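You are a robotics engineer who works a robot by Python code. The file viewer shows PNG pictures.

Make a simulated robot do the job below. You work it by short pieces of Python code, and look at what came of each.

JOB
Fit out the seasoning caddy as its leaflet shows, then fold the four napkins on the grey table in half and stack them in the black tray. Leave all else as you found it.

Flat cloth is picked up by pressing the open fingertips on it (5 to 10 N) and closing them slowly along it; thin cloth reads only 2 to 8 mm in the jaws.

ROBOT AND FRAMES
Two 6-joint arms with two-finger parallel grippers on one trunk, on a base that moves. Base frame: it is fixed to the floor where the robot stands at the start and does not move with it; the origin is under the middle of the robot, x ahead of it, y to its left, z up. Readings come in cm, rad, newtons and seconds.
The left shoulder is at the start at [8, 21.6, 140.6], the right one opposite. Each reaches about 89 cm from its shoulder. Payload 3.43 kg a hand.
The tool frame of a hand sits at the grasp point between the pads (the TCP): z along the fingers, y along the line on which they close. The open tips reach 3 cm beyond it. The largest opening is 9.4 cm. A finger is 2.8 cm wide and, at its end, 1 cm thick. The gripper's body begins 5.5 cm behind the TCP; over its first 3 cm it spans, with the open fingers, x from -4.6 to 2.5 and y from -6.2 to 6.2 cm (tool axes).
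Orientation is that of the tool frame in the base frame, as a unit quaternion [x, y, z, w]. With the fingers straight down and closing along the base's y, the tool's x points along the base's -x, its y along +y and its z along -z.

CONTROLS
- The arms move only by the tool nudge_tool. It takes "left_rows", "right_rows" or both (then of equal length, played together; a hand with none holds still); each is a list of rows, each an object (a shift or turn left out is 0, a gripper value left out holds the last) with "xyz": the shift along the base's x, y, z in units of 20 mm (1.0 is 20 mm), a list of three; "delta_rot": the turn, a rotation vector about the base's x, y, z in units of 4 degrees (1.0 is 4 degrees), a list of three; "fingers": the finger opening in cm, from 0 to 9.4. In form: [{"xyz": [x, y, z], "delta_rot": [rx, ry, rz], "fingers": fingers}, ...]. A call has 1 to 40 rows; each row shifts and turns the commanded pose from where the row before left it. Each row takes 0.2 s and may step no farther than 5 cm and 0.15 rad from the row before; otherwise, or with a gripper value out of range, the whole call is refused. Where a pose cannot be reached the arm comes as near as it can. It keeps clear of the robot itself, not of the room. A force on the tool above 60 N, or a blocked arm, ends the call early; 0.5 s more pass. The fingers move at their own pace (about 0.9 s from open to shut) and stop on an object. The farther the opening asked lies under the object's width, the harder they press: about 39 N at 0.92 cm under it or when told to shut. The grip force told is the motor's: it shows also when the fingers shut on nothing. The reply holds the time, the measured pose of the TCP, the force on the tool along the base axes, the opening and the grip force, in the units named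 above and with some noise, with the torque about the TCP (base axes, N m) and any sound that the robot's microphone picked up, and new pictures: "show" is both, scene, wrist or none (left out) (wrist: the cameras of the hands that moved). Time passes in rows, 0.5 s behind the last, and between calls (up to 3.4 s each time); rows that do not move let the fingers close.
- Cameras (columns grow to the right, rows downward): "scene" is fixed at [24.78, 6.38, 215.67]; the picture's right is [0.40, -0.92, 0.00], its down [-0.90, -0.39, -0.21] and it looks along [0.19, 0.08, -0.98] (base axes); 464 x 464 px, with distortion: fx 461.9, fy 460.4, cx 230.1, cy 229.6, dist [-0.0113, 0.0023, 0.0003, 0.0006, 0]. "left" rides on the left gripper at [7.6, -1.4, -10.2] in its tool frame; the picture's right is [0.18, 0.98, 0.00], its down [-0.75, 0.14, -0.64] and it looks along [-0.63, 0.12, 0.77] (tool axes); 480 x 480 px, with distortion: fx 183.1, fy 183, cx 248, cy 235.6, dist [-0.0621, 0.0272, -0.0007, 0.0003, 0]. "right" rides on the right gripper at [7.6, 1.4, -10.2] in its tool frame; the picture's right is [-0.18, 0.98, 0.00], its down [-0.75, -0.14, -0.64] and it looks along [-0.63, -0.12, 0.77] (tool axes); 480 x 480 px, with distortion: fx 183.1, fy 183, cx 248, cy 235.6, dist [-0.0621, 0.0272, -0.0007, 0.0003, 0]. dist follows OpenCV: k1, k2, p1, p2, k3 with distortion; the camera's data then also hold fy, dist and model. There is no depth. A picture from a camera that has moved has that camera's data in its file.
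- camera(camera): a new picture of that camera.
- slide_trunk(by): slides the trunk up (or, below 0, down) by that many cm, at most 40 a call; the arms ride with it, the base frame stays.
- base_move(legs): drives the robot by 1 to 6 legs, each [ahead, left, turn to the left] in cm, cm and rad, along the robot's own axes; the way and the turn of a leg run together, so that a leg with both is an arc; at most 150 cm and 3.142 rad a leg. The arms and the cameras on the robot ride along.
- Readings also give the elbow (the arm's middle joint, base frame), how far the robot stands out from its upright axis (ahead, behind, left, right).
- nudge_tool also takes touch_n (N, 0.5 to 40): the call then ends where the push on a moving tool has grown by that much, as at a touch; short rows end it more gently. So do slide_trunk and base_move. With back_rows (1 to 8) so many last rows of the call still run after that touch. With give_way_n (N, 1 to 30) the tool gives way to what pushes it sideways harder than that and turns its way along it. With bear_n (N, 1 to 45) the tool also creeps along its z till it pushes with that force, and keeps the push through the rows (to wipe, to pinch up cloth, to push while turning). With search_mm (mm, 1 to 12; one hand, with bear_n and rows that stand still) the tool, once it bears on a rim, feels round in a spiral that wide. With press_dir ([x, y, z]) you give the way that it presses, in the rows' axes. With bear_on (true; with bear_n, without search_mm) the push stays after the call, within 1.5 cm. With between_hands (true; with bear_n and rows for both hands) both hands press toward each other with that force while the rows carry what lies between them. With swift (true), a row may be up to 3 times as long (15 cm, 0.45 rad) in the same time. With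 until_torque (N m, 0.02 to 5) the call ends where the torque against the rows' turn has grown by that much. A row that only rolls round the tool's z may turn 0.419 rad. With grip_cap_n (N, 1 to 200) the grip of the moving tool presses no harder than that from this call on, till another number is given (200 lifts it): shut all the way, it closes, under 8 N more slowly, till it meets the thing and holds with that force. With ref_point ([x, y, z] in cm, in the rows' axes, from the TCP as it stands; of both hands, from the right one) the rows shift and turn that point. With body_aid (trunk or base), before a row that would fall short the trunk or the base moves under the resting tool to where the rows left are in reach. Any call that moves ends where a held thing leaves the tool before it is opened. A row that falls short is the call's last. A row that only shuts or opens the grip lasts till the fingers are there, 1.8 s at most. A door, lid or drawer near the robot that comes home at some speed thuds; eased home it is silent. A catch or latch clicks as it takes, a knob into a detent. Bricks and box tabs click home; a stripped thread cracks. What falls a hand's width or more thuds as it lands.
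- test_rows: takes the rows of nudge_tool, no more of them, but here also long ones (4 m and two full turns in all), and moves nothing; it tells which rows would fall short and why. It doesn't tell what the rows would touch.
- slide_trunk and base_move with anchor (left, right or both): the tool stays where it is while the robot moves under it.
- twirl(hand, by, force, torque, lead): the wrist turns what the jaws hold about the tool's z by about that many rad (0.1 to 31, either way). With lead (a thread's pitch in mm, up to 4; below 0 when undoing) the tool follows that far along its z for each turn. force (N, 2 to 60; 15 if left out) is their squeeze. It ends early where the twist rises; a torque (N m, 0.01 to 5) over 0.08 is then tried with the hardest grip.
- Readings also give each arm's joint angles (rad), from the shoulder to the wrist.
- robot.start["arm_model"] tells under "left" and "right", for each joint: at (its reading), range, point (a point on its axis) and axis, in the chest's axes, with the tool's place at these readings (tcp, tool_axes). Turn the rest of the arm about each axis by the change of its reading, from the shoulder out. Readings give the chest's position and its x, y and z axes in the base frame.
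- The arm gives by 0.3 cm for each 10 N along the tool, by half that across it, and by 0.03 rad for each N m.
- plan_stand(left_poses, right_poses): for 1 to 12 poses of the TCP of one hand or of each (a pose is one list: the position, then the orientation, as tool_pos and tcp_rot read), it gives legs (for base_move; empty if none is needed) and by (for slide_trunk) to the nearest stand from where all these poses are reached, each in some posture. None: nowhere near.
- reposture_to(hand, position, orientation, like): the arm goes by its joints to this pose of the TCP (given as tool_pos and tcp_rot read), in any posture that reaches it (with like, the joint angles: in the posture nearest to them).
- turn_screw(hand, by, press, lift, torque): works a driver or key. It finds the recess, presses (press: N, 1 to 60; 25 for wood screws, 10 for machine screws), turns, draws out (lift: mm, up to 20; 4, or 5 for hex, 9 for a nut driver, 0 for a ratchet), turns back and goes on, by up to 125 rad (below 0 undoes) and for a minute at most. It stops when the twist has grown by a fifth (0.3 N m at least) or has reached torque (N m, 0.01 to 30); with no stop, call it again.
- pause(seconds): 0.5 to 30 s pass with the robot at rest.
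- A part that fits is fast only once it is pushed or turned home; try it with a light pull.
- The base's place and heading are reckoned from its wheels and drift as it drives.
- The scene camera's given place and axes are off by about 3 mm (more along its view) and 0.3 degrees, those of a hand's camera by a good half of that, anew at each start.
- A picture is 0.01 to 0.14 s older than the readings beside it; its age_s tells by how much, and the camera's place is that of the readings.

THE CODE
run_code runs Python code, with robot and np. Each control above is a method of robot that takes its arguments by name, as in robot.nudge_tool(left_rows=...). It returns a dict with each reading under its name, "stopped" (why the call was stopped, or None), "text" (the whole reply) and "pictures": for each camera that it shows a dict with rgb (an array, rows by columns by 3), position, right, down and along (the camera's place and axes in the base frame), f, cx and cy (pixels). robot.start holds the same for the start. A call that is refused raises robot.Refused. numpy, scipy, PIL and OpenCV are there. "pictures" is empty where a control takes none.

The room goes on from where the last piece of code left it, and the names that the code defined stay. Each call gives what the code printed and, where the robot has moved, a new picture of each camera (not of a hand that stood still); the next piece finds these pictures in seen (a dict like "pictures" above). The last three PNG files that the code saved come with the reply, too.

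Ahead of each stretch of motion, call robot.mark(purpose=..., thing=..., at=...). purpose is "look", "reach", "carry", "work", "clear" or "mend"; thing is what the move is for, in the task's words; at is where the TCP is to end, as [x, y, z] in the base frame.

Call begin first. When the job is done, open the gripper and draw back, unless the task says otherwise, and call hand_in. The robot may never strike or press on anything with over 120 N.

Request:
begin()

```text
The code runs in /workdir/runs/start0.
clock: 0.0
left_tool_pos: [53.07, -3.28, 99.88]
left_tcp_rot: [0.0, 1.0, 0.0, -0.001]
left_ft_force: [0.0, 0.0, 0.0]
left_ft_torque: [0.0, 0.0, 0.0]
left_grip_width: 9.38
left_grip_force: 0.1
left_joint angles: [-0.504, 0.511, 0.0, 1.48, 0.0, -1.991, 0.504]
left_elbow: [26.3, 11.5, 110.8]
right_tool_pos: [45.86, -47.12, 92.68]
right_tcp_rot: [0.0, 1.0, 0.0, 0.0]
right_ft_force: [0.0, 0.0, 0.0]
right_ft_torque: [0.0, 0.0, 0.0]
right_grip_width: 9.38
right_grip_force: 0.1
right_joint angles: [0.593, 0.302, 0.0, 1.578, 0.0, -1.878, -0.593]
right_elbow: [19.8, -29.6, 107.1]
trunk travel left (down, up): [-73.8, 10.2]
robot x, y, heading: [0.05, 0.22, 0.0]
stands out: [58.0, 33.0, 31.0, 53.0]
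chest position: [0.03, -0.02, 140.63]
chest axes: [[1.0, 0.0, -0.0002], [0.0, 1.0, 0.0001], [0.0002, -0.0001, 1.0]]
at 0 s; pictures: scene, right, left
```

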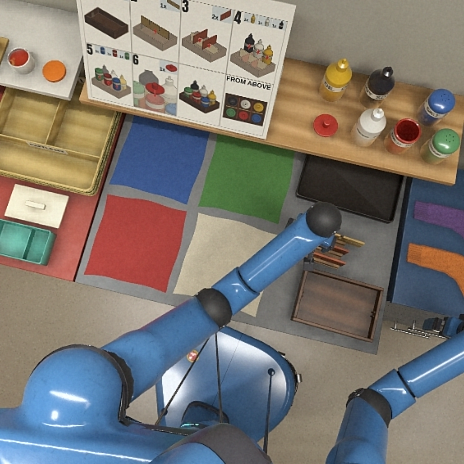

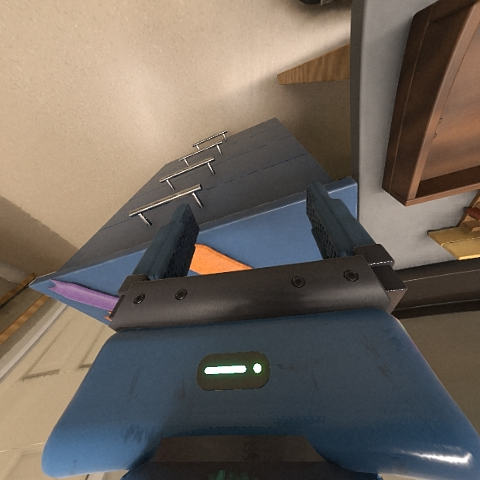

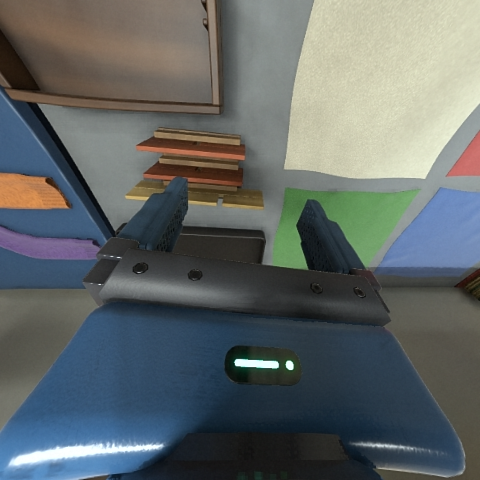

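```python
import numpy as np, cv2
from PIL import Image
print(robot.start.keys())
for k,v in robot.start['pictures'].items():
    print(k,{a:b for a,b in v.items() if a!='rgb'})
print(robot.start['arm_model'])
s=robot.start['pictures']['scene']['rgb']
Image.fromarray(s).resize((1392,1392),Image.LANCZOS).save('s.png')
Image.fromarray(s[0:150,70:310]).resize((1440,900),Image.LANCZOS).save('leaf.png')
```

```text
dict_keys(['stopped', 'text', 'clock', 'left_tool_pos', 'left_tcp_rot', 'left_ft_force', 'left_ft_torque', 'left_grip_width', 'left_grip_force', 'left_joint angles', 'left_elbow', 'right_tool_pos', 'right_tcp_rot', 'right_ft_force', 'right_ft_torque', 'right_grip_width', 'right_grip_force', 'right_joint angles', 'right_elbow', 'trunk travel left (down, up)', 'robot x, y, heading', 'stands out', 'chest position', 'chest axes', 'pictures', 'arm_model'])
scene {'position': array([ 24.78,   6.38, 215.67]), 'right': array([ 0.4005, -0.9163,  0.    ]), 'down': array([-0.8963, -0.3918, -0.2079]), 'along': array([ 0.1905,  0.0833, -0.9782]), 'f': 461.9, 'cx': 230.1, 'cy': 229.6, 'fy': 460.4, 'dist': array([-0.0113,  0.0023,  0.0003,  0.0006,  0.    ]), 'model': 'radial', 'age_s': 0.087}
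right {'position': array([ 38.3 , -45.73, 102.85]), 'right': array([0.183 , 0.9832, 0.0015]), 'down': array([ 0.754 , -0.1413,  0.6416]), 'along': array([ 0.6309, -0.1162, -0.7672]), 'f': 183.1, 'cx': 248.0, 'cy': 235.6, 'fy': 183.0, 'dist': array([-0.0621,  0.0272, -0.0007,  0.0003,  0.    ]), 'model': 'radial', 'age_s': 0.044}
left {'position': array([ 45.41,  -4.63, 110.16]), 'right': array([-0.1855,  0.9826,  0.0011]), 'down': array([0.7538, 0.1416, 0.6416]), 'along': array([ 0.6303,  0.1198, -0.767 ]), 'f': 183.1, 'cx': 248.0, 'cy': 235.6, 'fy': 183.0, 'dist': array([-0.0621,  0.0272, -0.0007,  0.0003,  0.    ]), 'model': 'radial', 'age_s': 0.038}
{'left': {'at': [-0.5037, 0.51086, 0.0, 1.48021, 0.00017, -1.9916, 0.5037], 'range': [[-1.8675, 1.8675], [-1.15192, 2.16421], [0.0, 0.0], [0.03491, 2.56563], [-2.86234, 2.86234], [-2.00713, 2.00713], [-3.00197, 3.00197]], 'point': [[7.96, 21.58, 10.21], [7.97, 21.58, 0.02], [12.62, 19.01, -9.46], [26.32, 11.46, -29.78], [35.77, 6.26, -29.01], [53.03, -3.26, -20.2], [53.03, -3.26, -27.2]], 'axis': [[-0.0002, 0.0001, 1.0], [-0.4827, -0.8758, 0.0], [0.0, 0.0, 0.0], [-0.4827, -0.8758, 0.0], [-0.7995, 0.4406, -0.4081], [-0.4828, -0.8758, 0.0002], [0.0005, 0.0, 1.0]], 'slides': [False, False, False, False, False, False, False], 'tcp': [53.02, -3.26, -40.7], 'tool_axes': [[-1.0, 0.0001, 0.0005], [0.0001, 1.0, 0.0], [-0.0005, 0.0, -1.0]]}, 'right': {'at': [0.59394, 0.30107, 0.0, 1.57708, 0.00017, -1.87885, -0.59376], 'range': [[-1.8675, 1.8675], [-1.15192, 2.16421], [0.0, 0.0], [0.03491, 2.56563], [-2.86234, 2.86234], [-2.00713, 2.00713], [-3.00197, 3.00197]], 'point': [[7.96, -21.55, 10.21], [7.97, -21.55, 0.03], [10.64, -23.35, -10.36], [19.81, -29.55, -33.49], [28.77, -35.59, -33.94], [45.82, -47.11, -27.4], [45.82, -47.11, -34.4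]], 'axis': [[0.0002, -0.0001, -1.0], [-0.5596, -0.8287, 0.0], [0.0, 0.0, 0.0], [-0.5596, -0.8287, 0.0], [0.7898, -0.5334, 0.3028], [-0.5596, -0.8288, -0.0003], [-0.0001, 0.0004, -1.0]], 'slides': [False, False, False, False, False, False, False], 'tcp': [45.82, -47.1, -47.9], 'tool_axes': [[-1.0, 0.0002, 0.0001], [0.0002, 1.0, 0.0004], [-0.0001, 0.0004, -1.0]]}}
at 0 s; pictures: s.png, leaf.png
```

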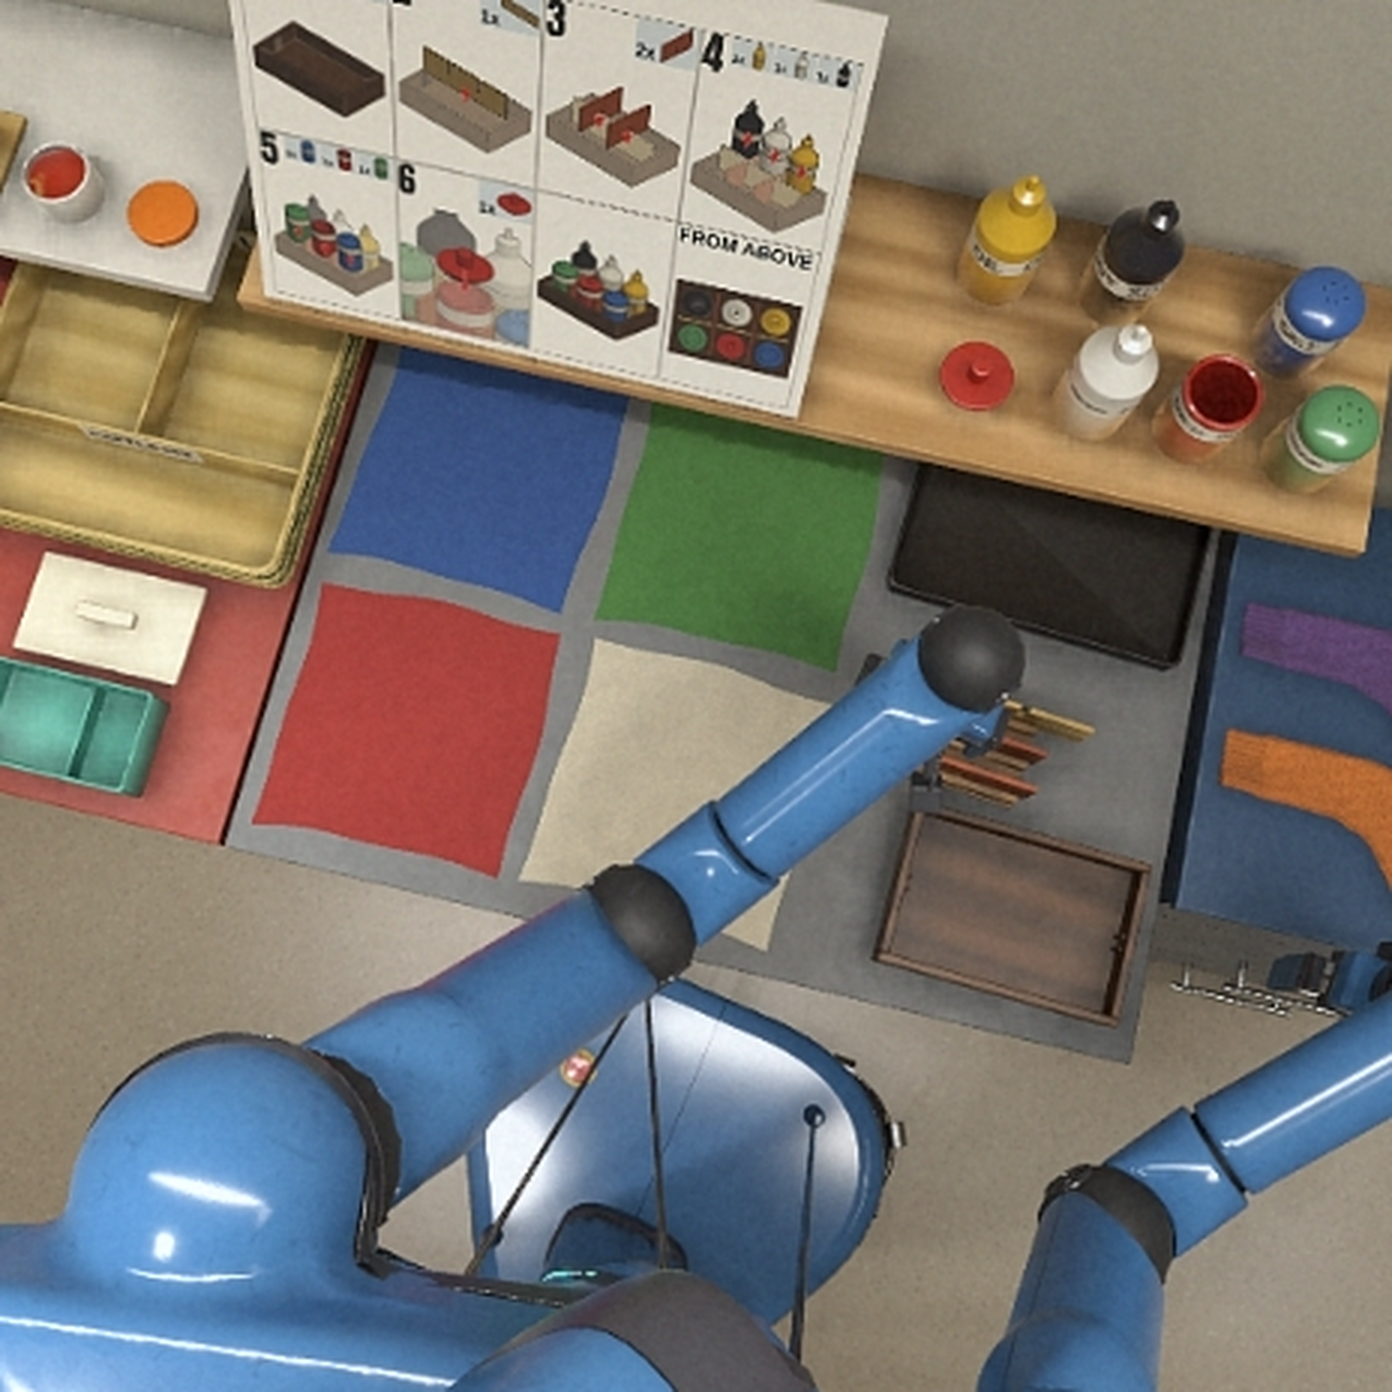

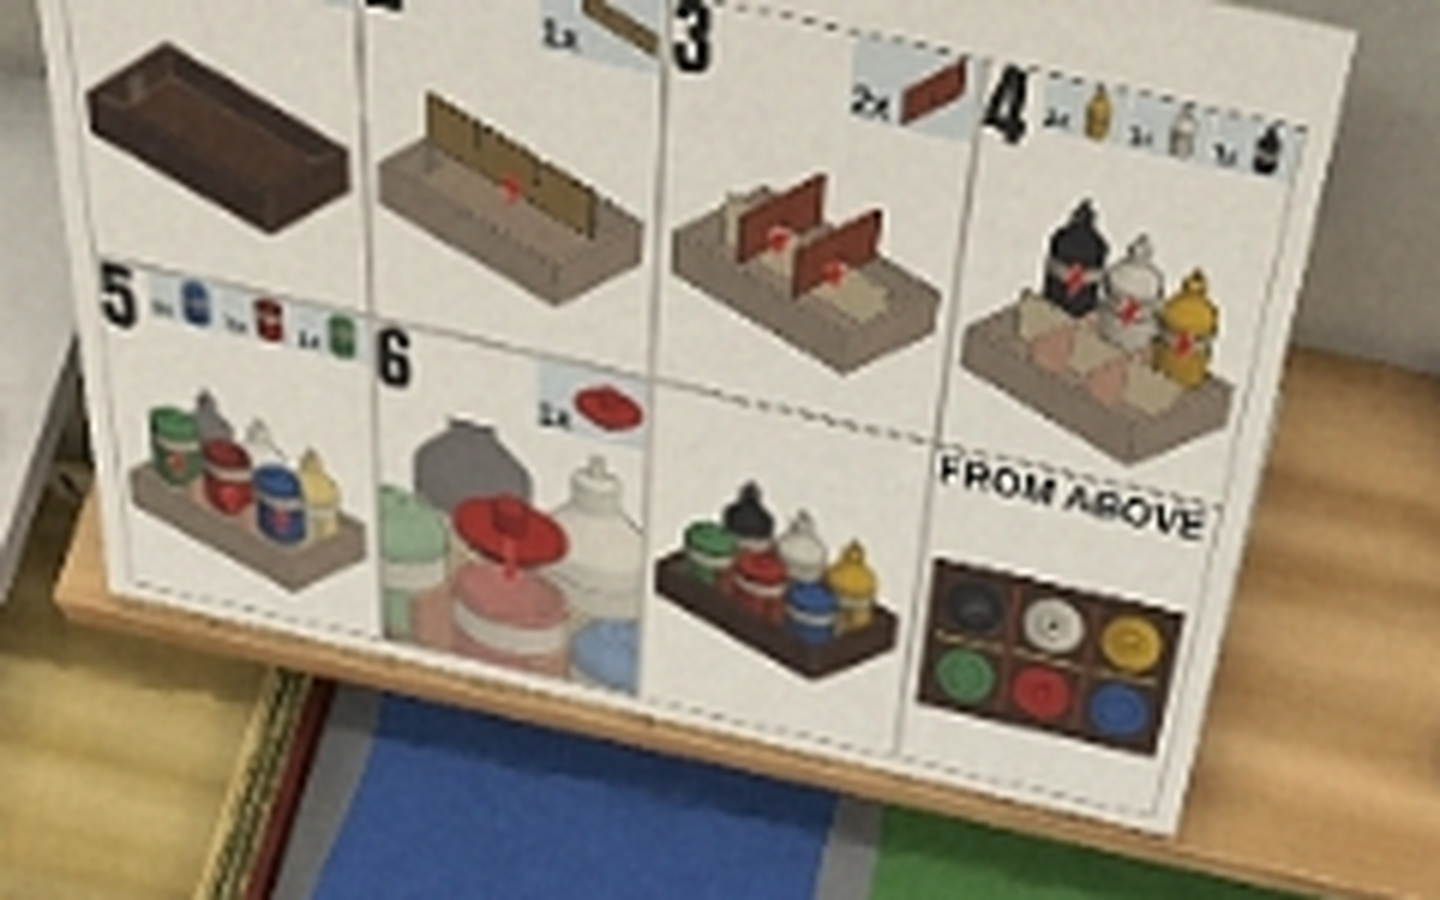

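```python
from scipy.spatial.transform import Rotation as R
def grab(cam,n=6):
    ps=[robot.camera(camera=cam)['pictures'][cam] for i in range(n)]
    p=dict(ps[-1]); p['rgb']=np.mean([q['rgb'].astype(float) for q in ps],0).clip(0,255).astype(np.uint8)
    return p
def K(p): return np.array([[p['f'],0,p['cx']],[0,p['fy'],p['cy']],[0,0,1.]])
def ray(p,u,v):
    n=cv2.undistortPointsIter(np.array([[[u,v]]],float),K(p),np.array(p['dist'],float),None,None,(cv2.TERM_CRITERIA_COUNT|cv2.TERM_CRITERIA_EPS,100,1e-9))[0,0]
    d=n[0]*p['right']+n[1]*p['down']+p['along']
    return np.array(p['position'],float),d/np.linalg.norm(d)
def onz(p,u,v,z):
    o,d=ray(p,u,v); return o+d*(z-o[2])/d[2]
def proj(p,P):
    P=np.atleast_2d(np.array(P,float))-p['position']
    M=np.array([p['right'],p['down'],p['along']]); c=P@np.linalg.inv(M)
    uv,_=cv2.projectPoints(c,np.zeros(3),np.zeros(3),K(p),np.array(p['dist'],float))
    return uv[:,0,:]
def tri(*obs):
    A=np.zeros((3,3));b=np.zeros(3);rs=[]
    for p,u,v in obs:
        o,d=ray(p,u,v);M=np.eye(3)-np.outer(d,d);A+=M;b+=M@o;rs.append((o,M))
    X=np.linalg.solve(A,b)
    return X.round(2),[round(float(np.linalg.norm(M@(X-o))),2) for o,M in rs]
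def crop(p,x0,y0,x1,y1,s,name,grid=10,pts=None,gain=1.0):
    im=p['rgb'][y0:y1,x0:x1].astype(float)
    if gain!=1: im=255*(im/255)**(1/gain)
    im=cv2.resize(im.clip(0,255).astype(np.uint8),None,fx=s,fy=s,interpolation=cv2.INTER_CUBIC)
    im=np.ascontiguousarray(im)
    if grid:
        for x in range((x0+grid-1)//grid*grid,x1,grid):
            X=int((x-x0+.5)*s); cv2.line(im,(X,0),(X,10),(255,255,0),1); cv2.putText(im,str(x),(X-12,22),0,0.4,(255,255,0),1)
        for y in range((y0+grid-1)//grid*grid,y1,grid):
            Y=int((y-y0+.5)*s); cv2.line(im,(0,Y),(10,Y),(255,255,0),1); cv2.putText(im,str(y),(12,Y+4),0,0.4,(255,255,0),1)
    if pts is not None:
        for u,v in pts:
            cv2.circle(im,(int(round((u-x0+.5)*s)),int(round((v-y0+.5)*s))),3,(0,255,0),-1)
    Image.fromarray(im).save(name)
S0=grab('scene',10);L0=grab('left',8);R0=grab('right',8)
crop(S0,270,190,410,360,8,'a.png',gain=1.3)
crop(L0,0,0,320,280,4,'b.png',20,gain=1.2)
crop(S0,290,40,464,200,7,'c.png',gain=1.2)
```

```text
at 0 s; pictures: a.png, b.png, c.png
```

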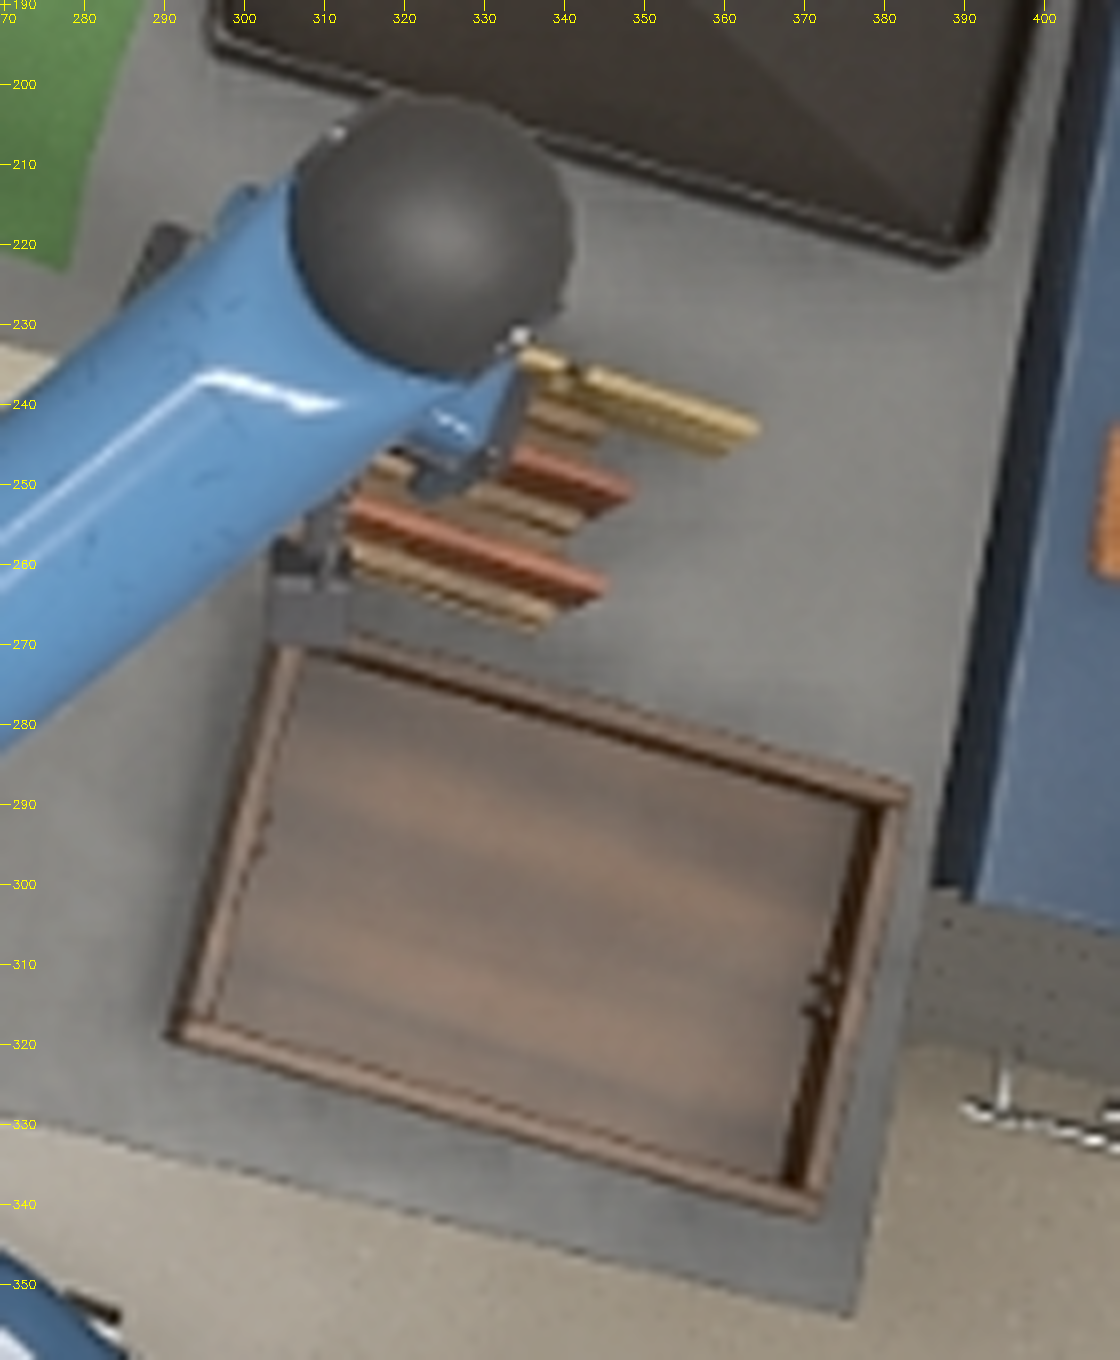

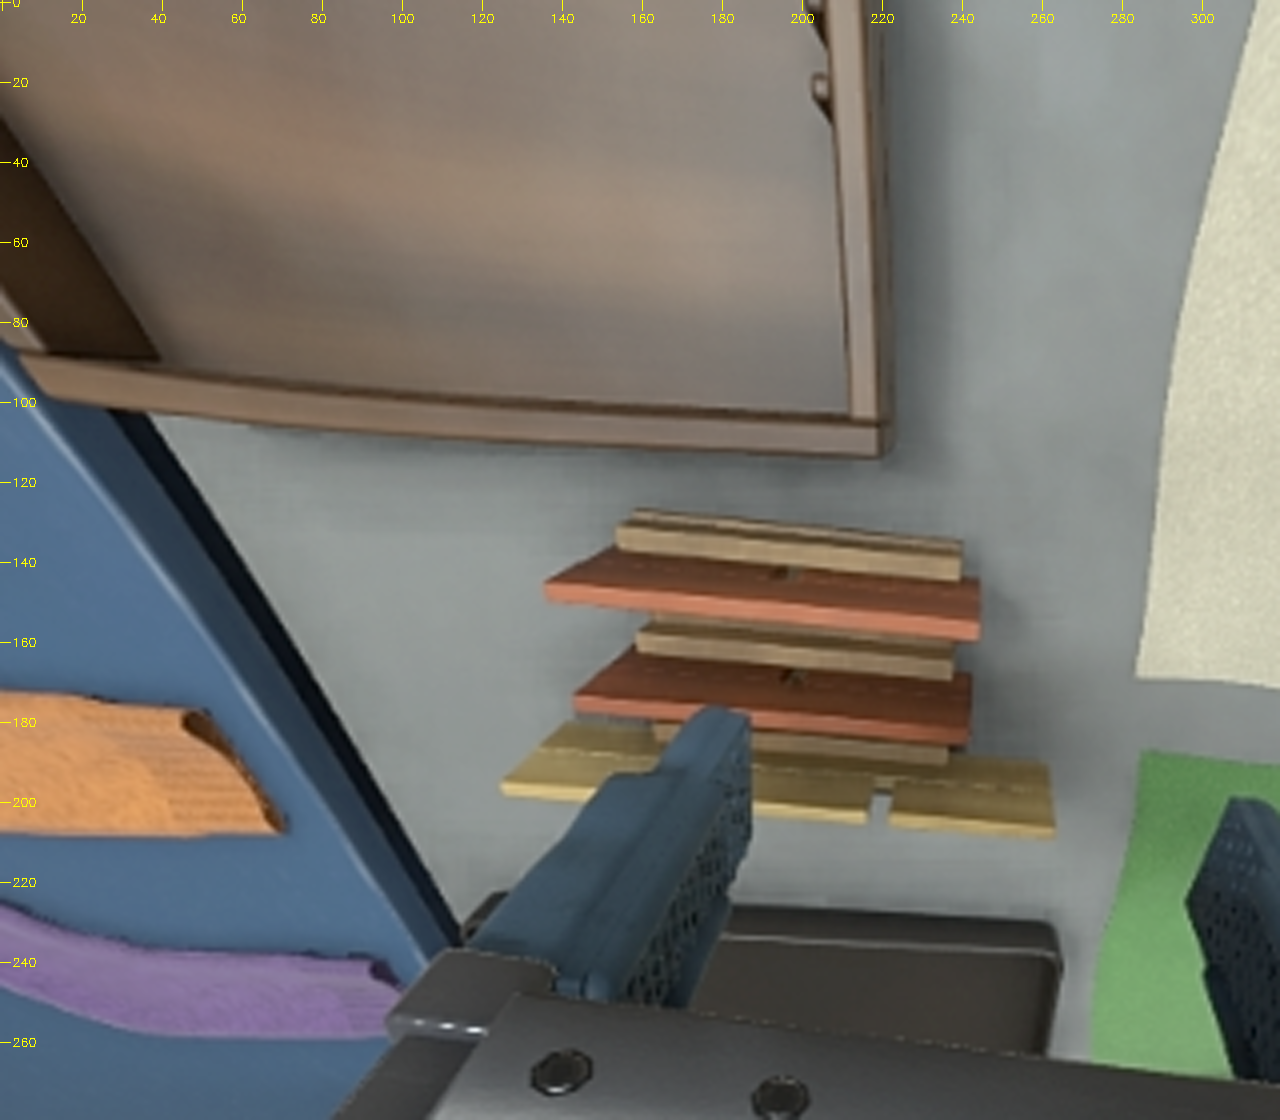

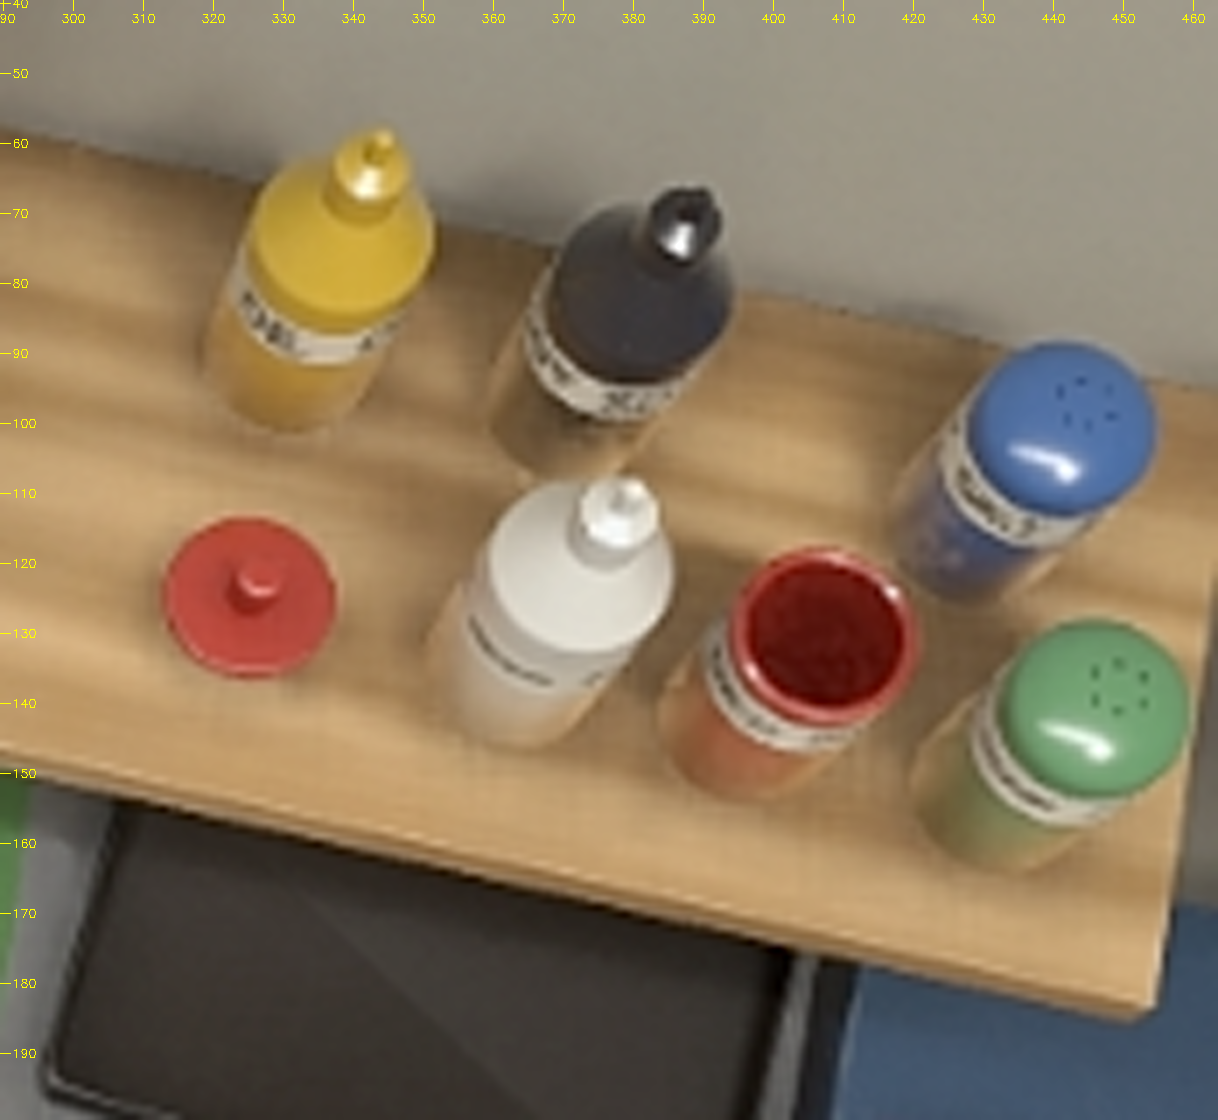

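```python
print('green corner',tri((S0,278,223.3),(L0,284.5,187.5)))
print('long top R',tri((S0,364.3,243),(L0,125,197)))
print('s1 top R',tri((S0,345,262.8),(L0,136,147.5)))
print('s2 top R',tri((S0,348.5,251),(L0,143,175.5)))
print('caddy FL',tri((S0,304,269.5),(L0,219,113.5)))
crop(R0,300,0,480,330,4,'a.png',20,gain=1.3)
crop(L0,240,0,480,320,4,'b.png',20,gain=1.1)
crop(S0,60,100,310,340,5,'c.png',10,gain=1.1)
```

```text
green corner (array([59.68,  5.48, 76.26]), [0.02, 0.02])
long top R (array([ 61.08, -19.37,  86.98]), [0.53, 0.53])
s1 top R (array([ 53.26, -15.87,  88.54]), [0.4, 0.4])
s2 top R (array([ 56.95, -15.9 ,  87.7 ]), [0.5, 0.5])
caddy FL (array([48.59, -7.19, 82.53]), [0.59, 0.59])
at 0 s; pictures: a.png, b.png, c.png
```

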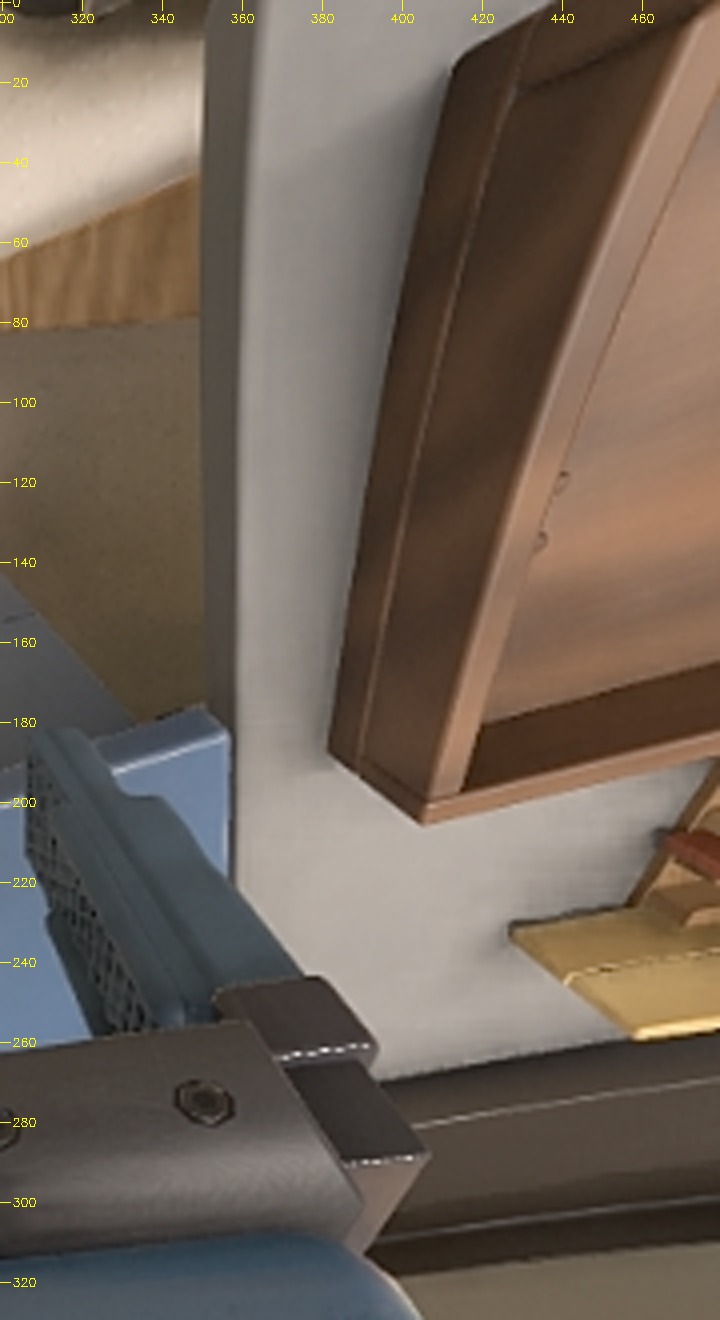

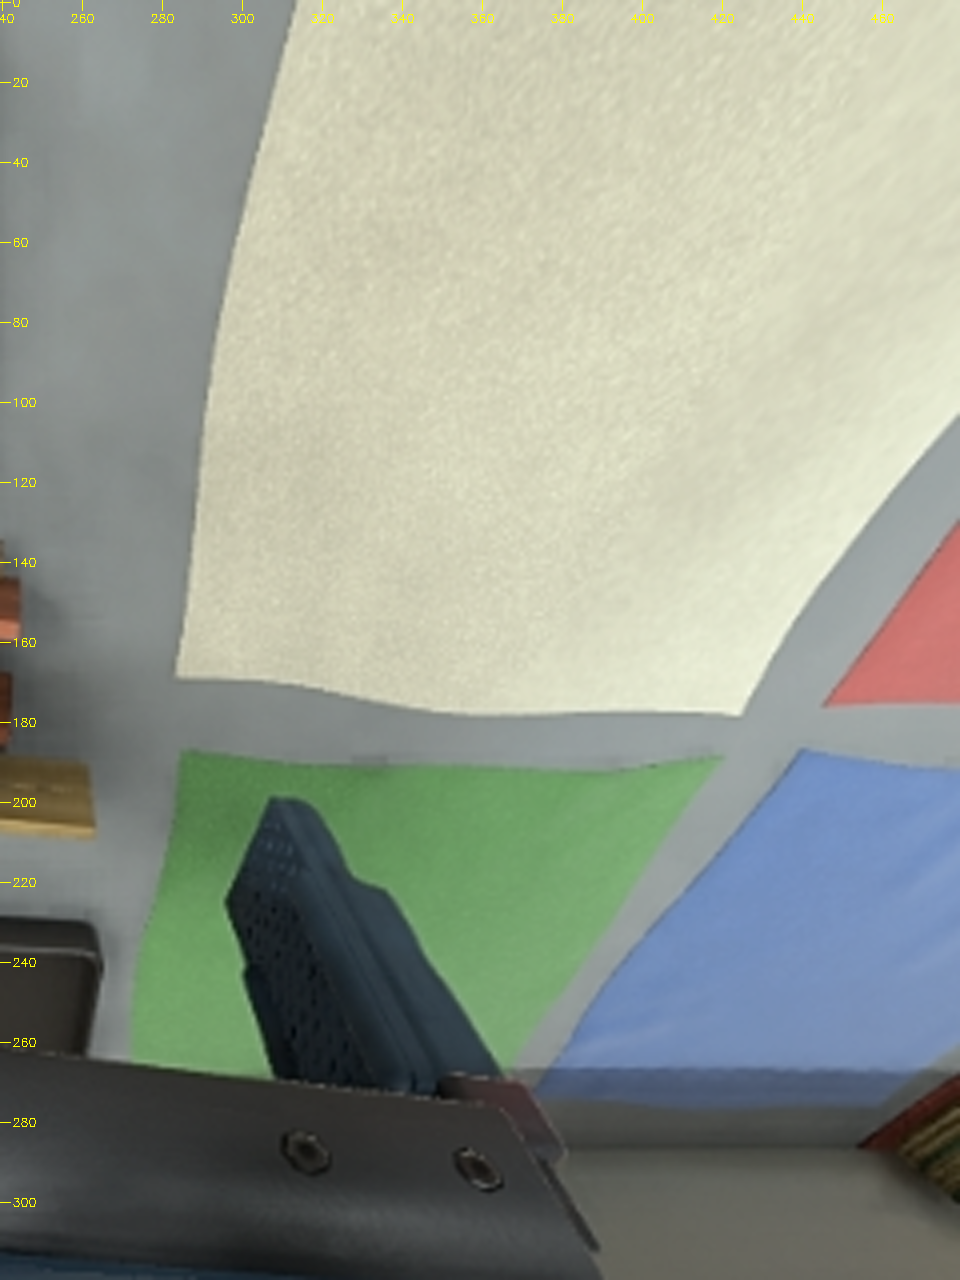

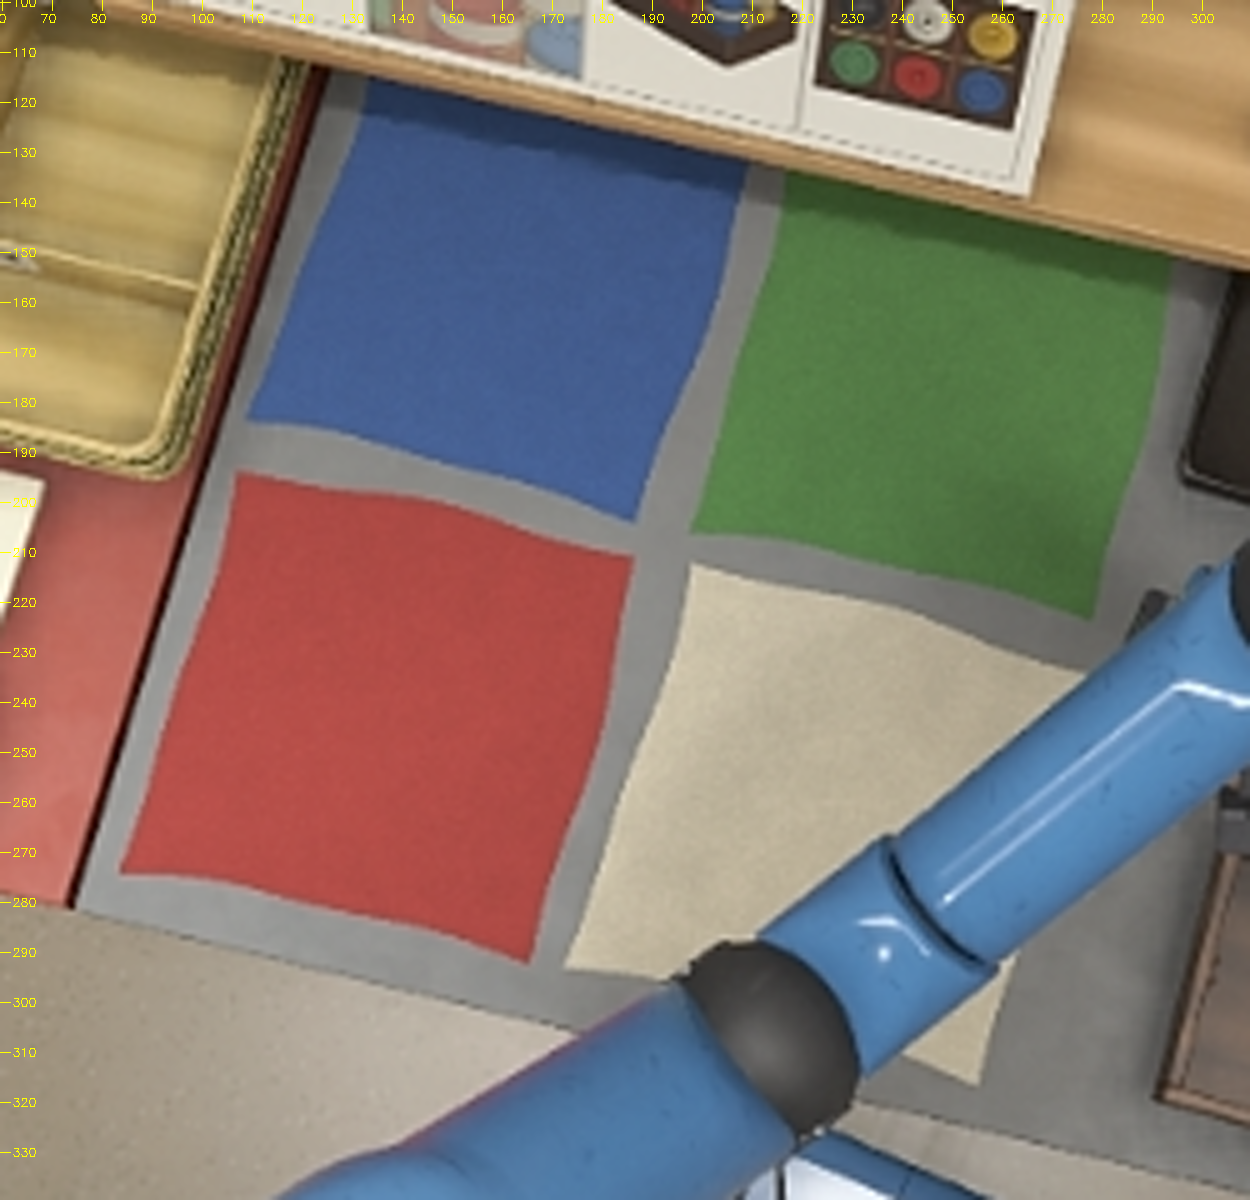

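```python
for n,a,b in [('g',(197.8,206),(420,189)),('c',(198,212.5),(425,178)),('r',(186.3,211),(445,176)),('b',(186.7,204.2),(440,186.7))]:
    print(n,tri((S0,*a),(L0,*b)))
print('caddy FR top',tri((S0,383.3,288.3),(R0,405,205.5)))
print('long top R',tri((S0,364.3,243),(R0,458.5,258.5)),tri((L0,125,197),(R0,458.5,258.5)))
print('long bot R',tri((S0,359.5,246.5),(R0,427,233)),tri((L0,142,180.5),(R0,427,233)))
print('caddy FR inner bottom',tri((L0,39,89.5),(S0,376.5,291)))
print('rib',tri((S0,373.5,312),(R0,434,134.5)),tri((S0,372.5,315.5),(R0,439.5,119.5)))
for z in (75,76):
  print(z,'table NR',onz(S0,376,354,z),'NL',onz(S0,74.5,281,z))
```

```text
g (array([54.02, 30.05, 78.96]), [0.2, 0.2])
c (array([52.06, 29.1 , 79.12]), [0.29, 0.29])
r (array([51.13, 32.61, 78.86]), [0.27, 0.27])
b (array([53.06, 33.39, 78.97]), [0.32, 0.32])
caddy FR top (array([ 52.29, -29.13,  84.22]), [0.17, 0.17])
long top R (array([ 62.1 , -19.45,  85.52]), [0.21, 0.21]) (array([ 61.4 , -20.36,  86.05]), [0.14, 0.14])
long bot R (array([ 62.07, -19.57,  79.86]), [0.12, 0.12]) (array([ 61.31, -20.32,  80.44]), [0.22, 0.22])
caddy FR inner bottom (array([ 50.4 , -27.52,  84.23]), [0.24, 0.24])
rib (array([ 44.89, -28.91,  83.74]), [0.05, 0.05]) (array([ 43.78, -28.98,  83.68]), [0.04, 0.04])
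75 table NR [ 34.93474947 -36.10391986  75.        ] NL [18.47518807 55.37159849 75.        ]
76 table NR [ 34.86256101 -35.80190863  76.        ] NL [18.52000795 55.02332524 76.        ]
at 0 s; pictures: none, as the robot has not moved
```

```python
crop(R0,320,240,480,480,5,'a.png',20,gain=1.5)
crop(L0,0,240,480,480,3,'b.png',20,gain=1.5)
for z in (100,105,110,115,120):
    print(z,'shelf front R',onz(S0,454,183,z).round(1),'front L',onz(S0,80,99,z).round(1),'back',onz(S0,464,95,z).round(1),onz(S0,290,58,z).round(1))
print('wall-table line', onz(L0,400,286,79),onz(L0,450,286,79),onz(L0,20,289,79))
```

```text
100 shelf front R [ 82.3 -32.5 100. ] front L [ 64.4  68.5 100. ] back [107.6 -27.3 100. ] [ 98.9  20.6 100. ]
105 shelf front R [ 79.8 -30.8 105. ] front L [ 62.7  65.8 105. ] back [104.  -25.8 105. ] [ 95.7  20.  105. ]
110 shelf front R [ 77.3 -29.2 110. ] front L [ 61.   63.1 110. ] back [100.5 -24.4 110. ] [ 92.5  19.4 110. ]
115 shelf front R [ 74.8 -27.5 115. ] front L [ 59.3  60.4 115. ] back [ 96.9 -22.9 115. ] [ 89.3  18.7 115. ]
120 shelf front R [ 72.4 -25.8 120. ] front L [ 57.6  57.7 120. ] back [ 93.3 -21.5 120. ] [ 86.1  18.1 120. ]
wall-table line [82.08315217 48.97475863 79.        ] [79.34916677 63.95242347 79.        ] [104.72787141 -63.99883783  79.        ]
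at 0 s; pictures: a.png, b.png
```

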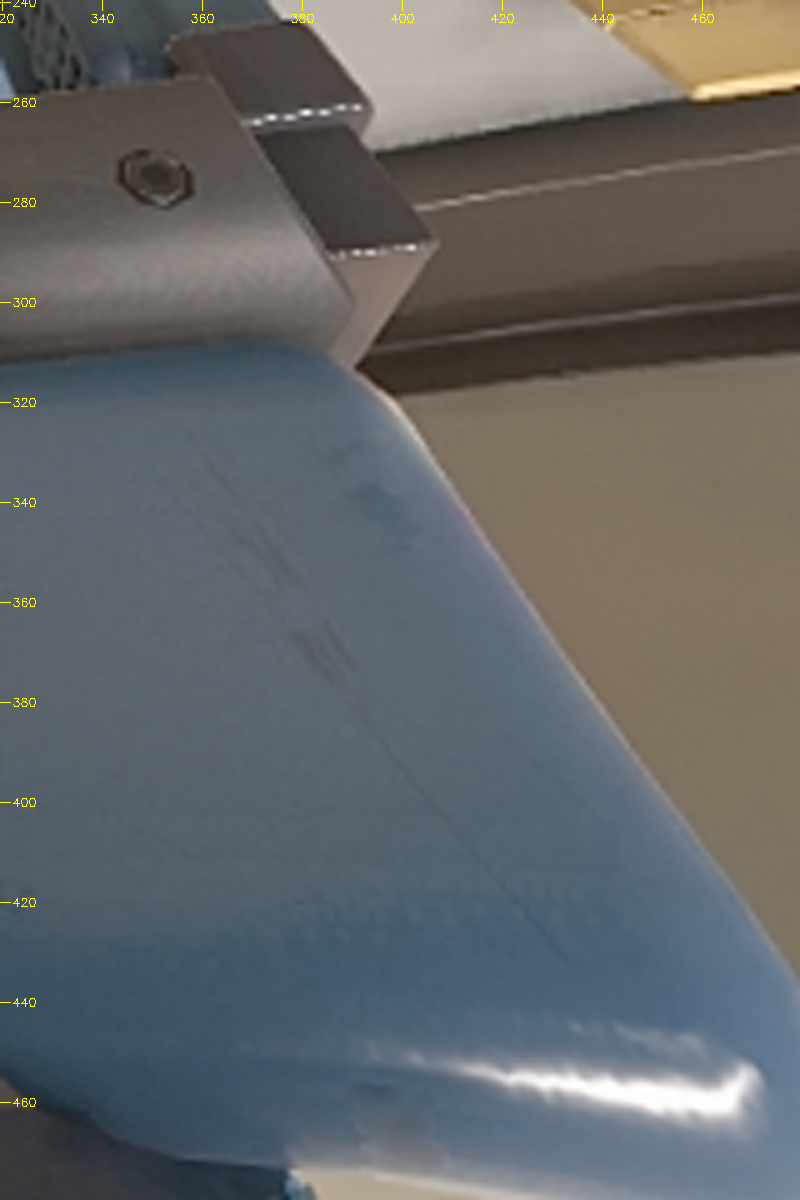

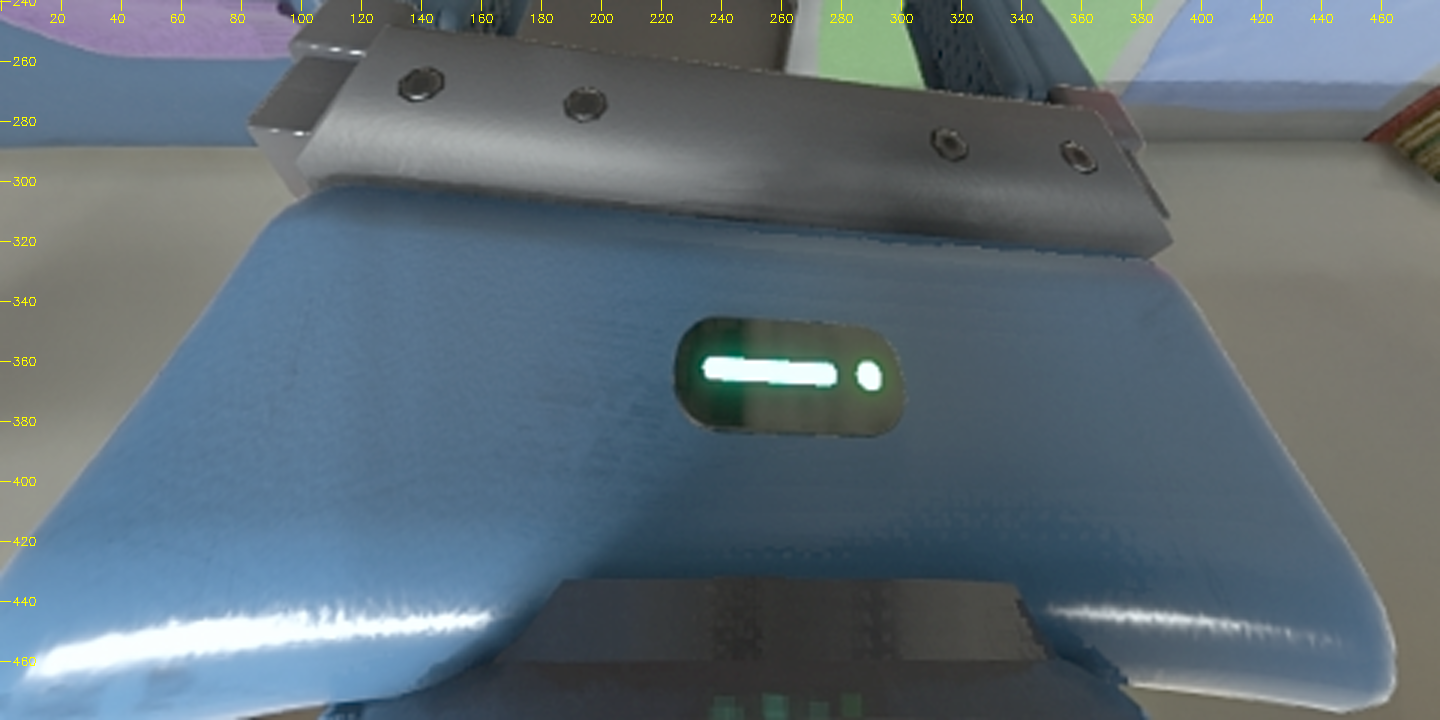

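```python
ZT=79.0
a=onz(S0,376,354,ZT);b=onz(S0,74.5,281,ZT)
TH=np.arctan2(-(b-a)[0],(b-a)[1]);print('table angle',np.degrees(TH))
U=np.array([np.cos(TH),np.sin(TH),0]);V=np.array([-np.sin(TH),np.cos(TH),0]);Z=np.array([0,0,1.])
def uv(P): P=np.array(P,float); return np.array([P@U,P@V,P[2]]).round(2)
def xyz(u,v,z): return u*U+v*V+z*Z
print('edge',uv(a),uv(b))
print('wall',uv(onz(L0,400,286,79)),uv(onz(L0,450,286,79)))
o,d=ray(L0,98,478.5); print('shelf seen',[uv(o+d*(u-o@U)/(d@U)) for u in (68,90)])
for n,pp in dict(red=[(106.5,194),(186.3,211),(165.5,292),(83.5,274)],blue=[(108.8,183.7),(186.7,204.2)],green=[(197.8,206),(278,223.3)],cream=[(198,212.5),(172.5,293),(255,316.5)]).items():
    print(n,[uv(onz(S0,*q,ZT)) for q in pp])
print('blue far',uv(onz(L0,373,275,ZT)),uv(onz(L0,457,276,ZT)))
print('tray',uv(onz(S0,295.5,196,82)),uv(onz(S0,392,223,82)),uv(onz(R0,440,304,82)),uv(onz(R0,440,276,82)),uv(onz(L0,220,235,82)))
print('caddy',[uv(onz(S0,*q,84.2)) for q in [(304,269.5),(383.3,288.3),(371.5,341),(290.5,319.5)]])
for zs in (114,116,118):
  print(zs,'front',uv(onz(S0,454,183,zs)),uv(onz(S0,80,99,zs)),'back',uv(onz(S0,464,95,zs)))
zs=116
for n,q in dict(yel=(330.5,90),blk=(371,98),wht=(362.5,135),red=(396,142),blu=(428,114),grn=(433,152),lid=(325,125)).items():
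    print(n,uv(onz(S0,*q,zs)),onz(S0,*q,zs).round(1))
AM=robot.start['arm_model']
def fk(side,q,chest=np.array([0.03,-0.02,140.63]),head=0.,full=False):
    m=AM[side];Rm=np.eye(3);t=np.zeros(3);pts=[]
    for i in range(7):
        p=np.array(m['point'][i]);pts.append(Rm@p+t)
        ax=np.array(m['axis'][i]);n=np.linalg.norm(ax)
        if n<1e-6: continue
        Ri=R.from_rotvec(ax/n*(q[i]-m['at'][i])).as_matrix()
        t=Rm@(p-Ri@p)+t;Rm=Rm@Ri
    H=R.from_euler('z',head).as_matrix()
    P=H@(Rm@np.array(m['tcp'])+t)+chest;O=H@Rm@np.array(m['tool_axes']).T
    if full: return P,O,np.array(pts)@H.T+chest
    return P,O
print(fk('left',robot.start['left_joint angles']))
```

```text
table angle 10.200314154762784
edge [ 27.92 -40.48  79.  ] [27.92 49.82 79.  ]
wall [89.46 33.66 79.  ] [89.42 48.89 79.  ]
shelf seen [array([ 68.  , -24.23, 111.32]), array([ 90.  , -34.83, 112.37])]
red [array([55.89, 48.27, 79.  ]), array([56.34, 22.99, 79.  ]), array([31.05, 22.75, 79.  ]), array([30.53, 47.84, 79.  ])]
blue [array([59.24, 48.53, 79.  ]), array([58.45, 23.41, 79.  ])]
green [array([58.69, 19.96, 79.  ]), array([59.05, -5.05, 79.  ])]
cream [array([56.71, 19.39, 79.  ]), array([31.25, 20.67, 79.  ]), array([30.23, -4.42, 79.  ])]
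blue far [84.07 22.74 79.  ] [84.54 47.19 79.  ]
tray [67.79 -8.23 82.  ] [ 66.26 -37.82  82.  ] [ 80.58 -24.21  82.  ] [ 68.37 -27.27  82.  ] [ 67.31 -17.98  82.  ]
caddy [array([ 46.22, -14.88,  84.2 ]), array([ 46.17, -37.83,  84.2 ]), array([ 30.99, -37.06,  84.2 ]), array([ 31.55, -14.02,  84.2 ])]
114 front [ 69.22 -40.72 114.  ] [ 69.47  49.44 114.  ] back [ 91.93 -40.14 114.  ]
116 front [ 68.36 -39.88 116.  ] [ 68.61  48.5  116.  ] back [ 90.63 -39.31 116.  ]
118 front [ 67.5  -39.04 118.  ] [ 67.74  47.57 118.  ] back [ 89.32 -38.48 118.  ]
yel [ 84.52  -8.4  116.  ] [ 84.7   6.7 116. ]
blk [ 84.71 -18.06 116.  ] [ 86.6  -2.8 116. ]
wht [ 75.02 -17.73 116.  ] [ 77.   -4.2 116. ]
red [ 75.11 -25.54 116.  ] [ 78.4 -11.8 116. ]
blu [ 83.79 -31.72 116.  ] [ 88.1 -16.4 116. ]
grn [ 74.67 -34.19 116.  ] [ 79.5 -20.4 116. ]
lid [ 75.45  -8.83 116.  ] [ 75.8   4.7 116. ]
(array([53.05783833, -3.29831559, 99.93079572]), array([[-1.00000013e+00,  3.05829439e-05,  3.90590104e-05],
       [ 3.05782664e-05,  9.99999997e-01, -1.19897659e-04],
       [-3.90626771e-05, -1.19846450e-04, -1.00000012e+00]]))
at 0 s; pictures: none, as the robot has not moved
```

```python
crop(L0,115,115,275,220,9,'a.png',10,gain=1.1)
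crop(L0,170,0,250,60,14,'b.png',10,gain=1.4)
crop(S0,120,0,280,140,9,'c.png',10)
for n,a,b in [('long',(125,197),(262.5,207)),('s1',(136,147.5),(244,157)),('s2',(143,175.5),(241,183.5))]:
  for z in (85.5,86):
    A=uv(onz(L0,*a,z));B=uv(onz(L0,*b,z));print(n,z,A,B,(A+B)/2,np.linalg.norm(A-B).round(2),np.degrees(np.arctan2(-(B-A)[0],(B-A)[1])).round(2))
print('rods',onz(S0,215,330,30),onz(S0,271,372,30),'base front',onz(S0,225,327,20),onz(S0,285,355,20))
```

```text
long 85.5 [ 56.98 -31.21  85.5 ] [ 58.68 -10.19  85.5 ] [ 57.83 -20.7   85.5 ] 21.09 -4.62
long 86 [ 56.72 -30.84  86.  ] [ 58.38 -10.24  86.  ] [ 57.55 -20.54  86.  ] 20.67 -4.61
s1 85.5 [ 49.95 -26.83  85.5 ] [ 51.16 -13.03  85.5 ] [ 50.555 -19.93   85.5  ] 13.85 -5.01
s1 86 [ 49.82 -26.54  86.  ] [ 51.02 -13.02  86.  ] [ 50.42 -19.78  86.  ] 13.57 -5.07
s2 85.5 [ 53.63 -27.21  85.5 ] [ 54.84 -13.48  85.5 ] [ 54.235 -20.345  85.5  ] 13.78 -5.04
s2 86 [ 53.44 -26.91  86.  ] [ 54.61 -13.46  86.  ] [ 54.025 -20.185  86.   ] 13.5 -4.97
rods [21.48888858 11.42680882 30.        ] [ 15.61487881 -14.83466888  30.        ] base front [24.08835534  8.39595621 20.        ] [ 23.61624112 -18.65602378  20.        ]
at 0 s; pictures: a.png, b.png, c.png
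```

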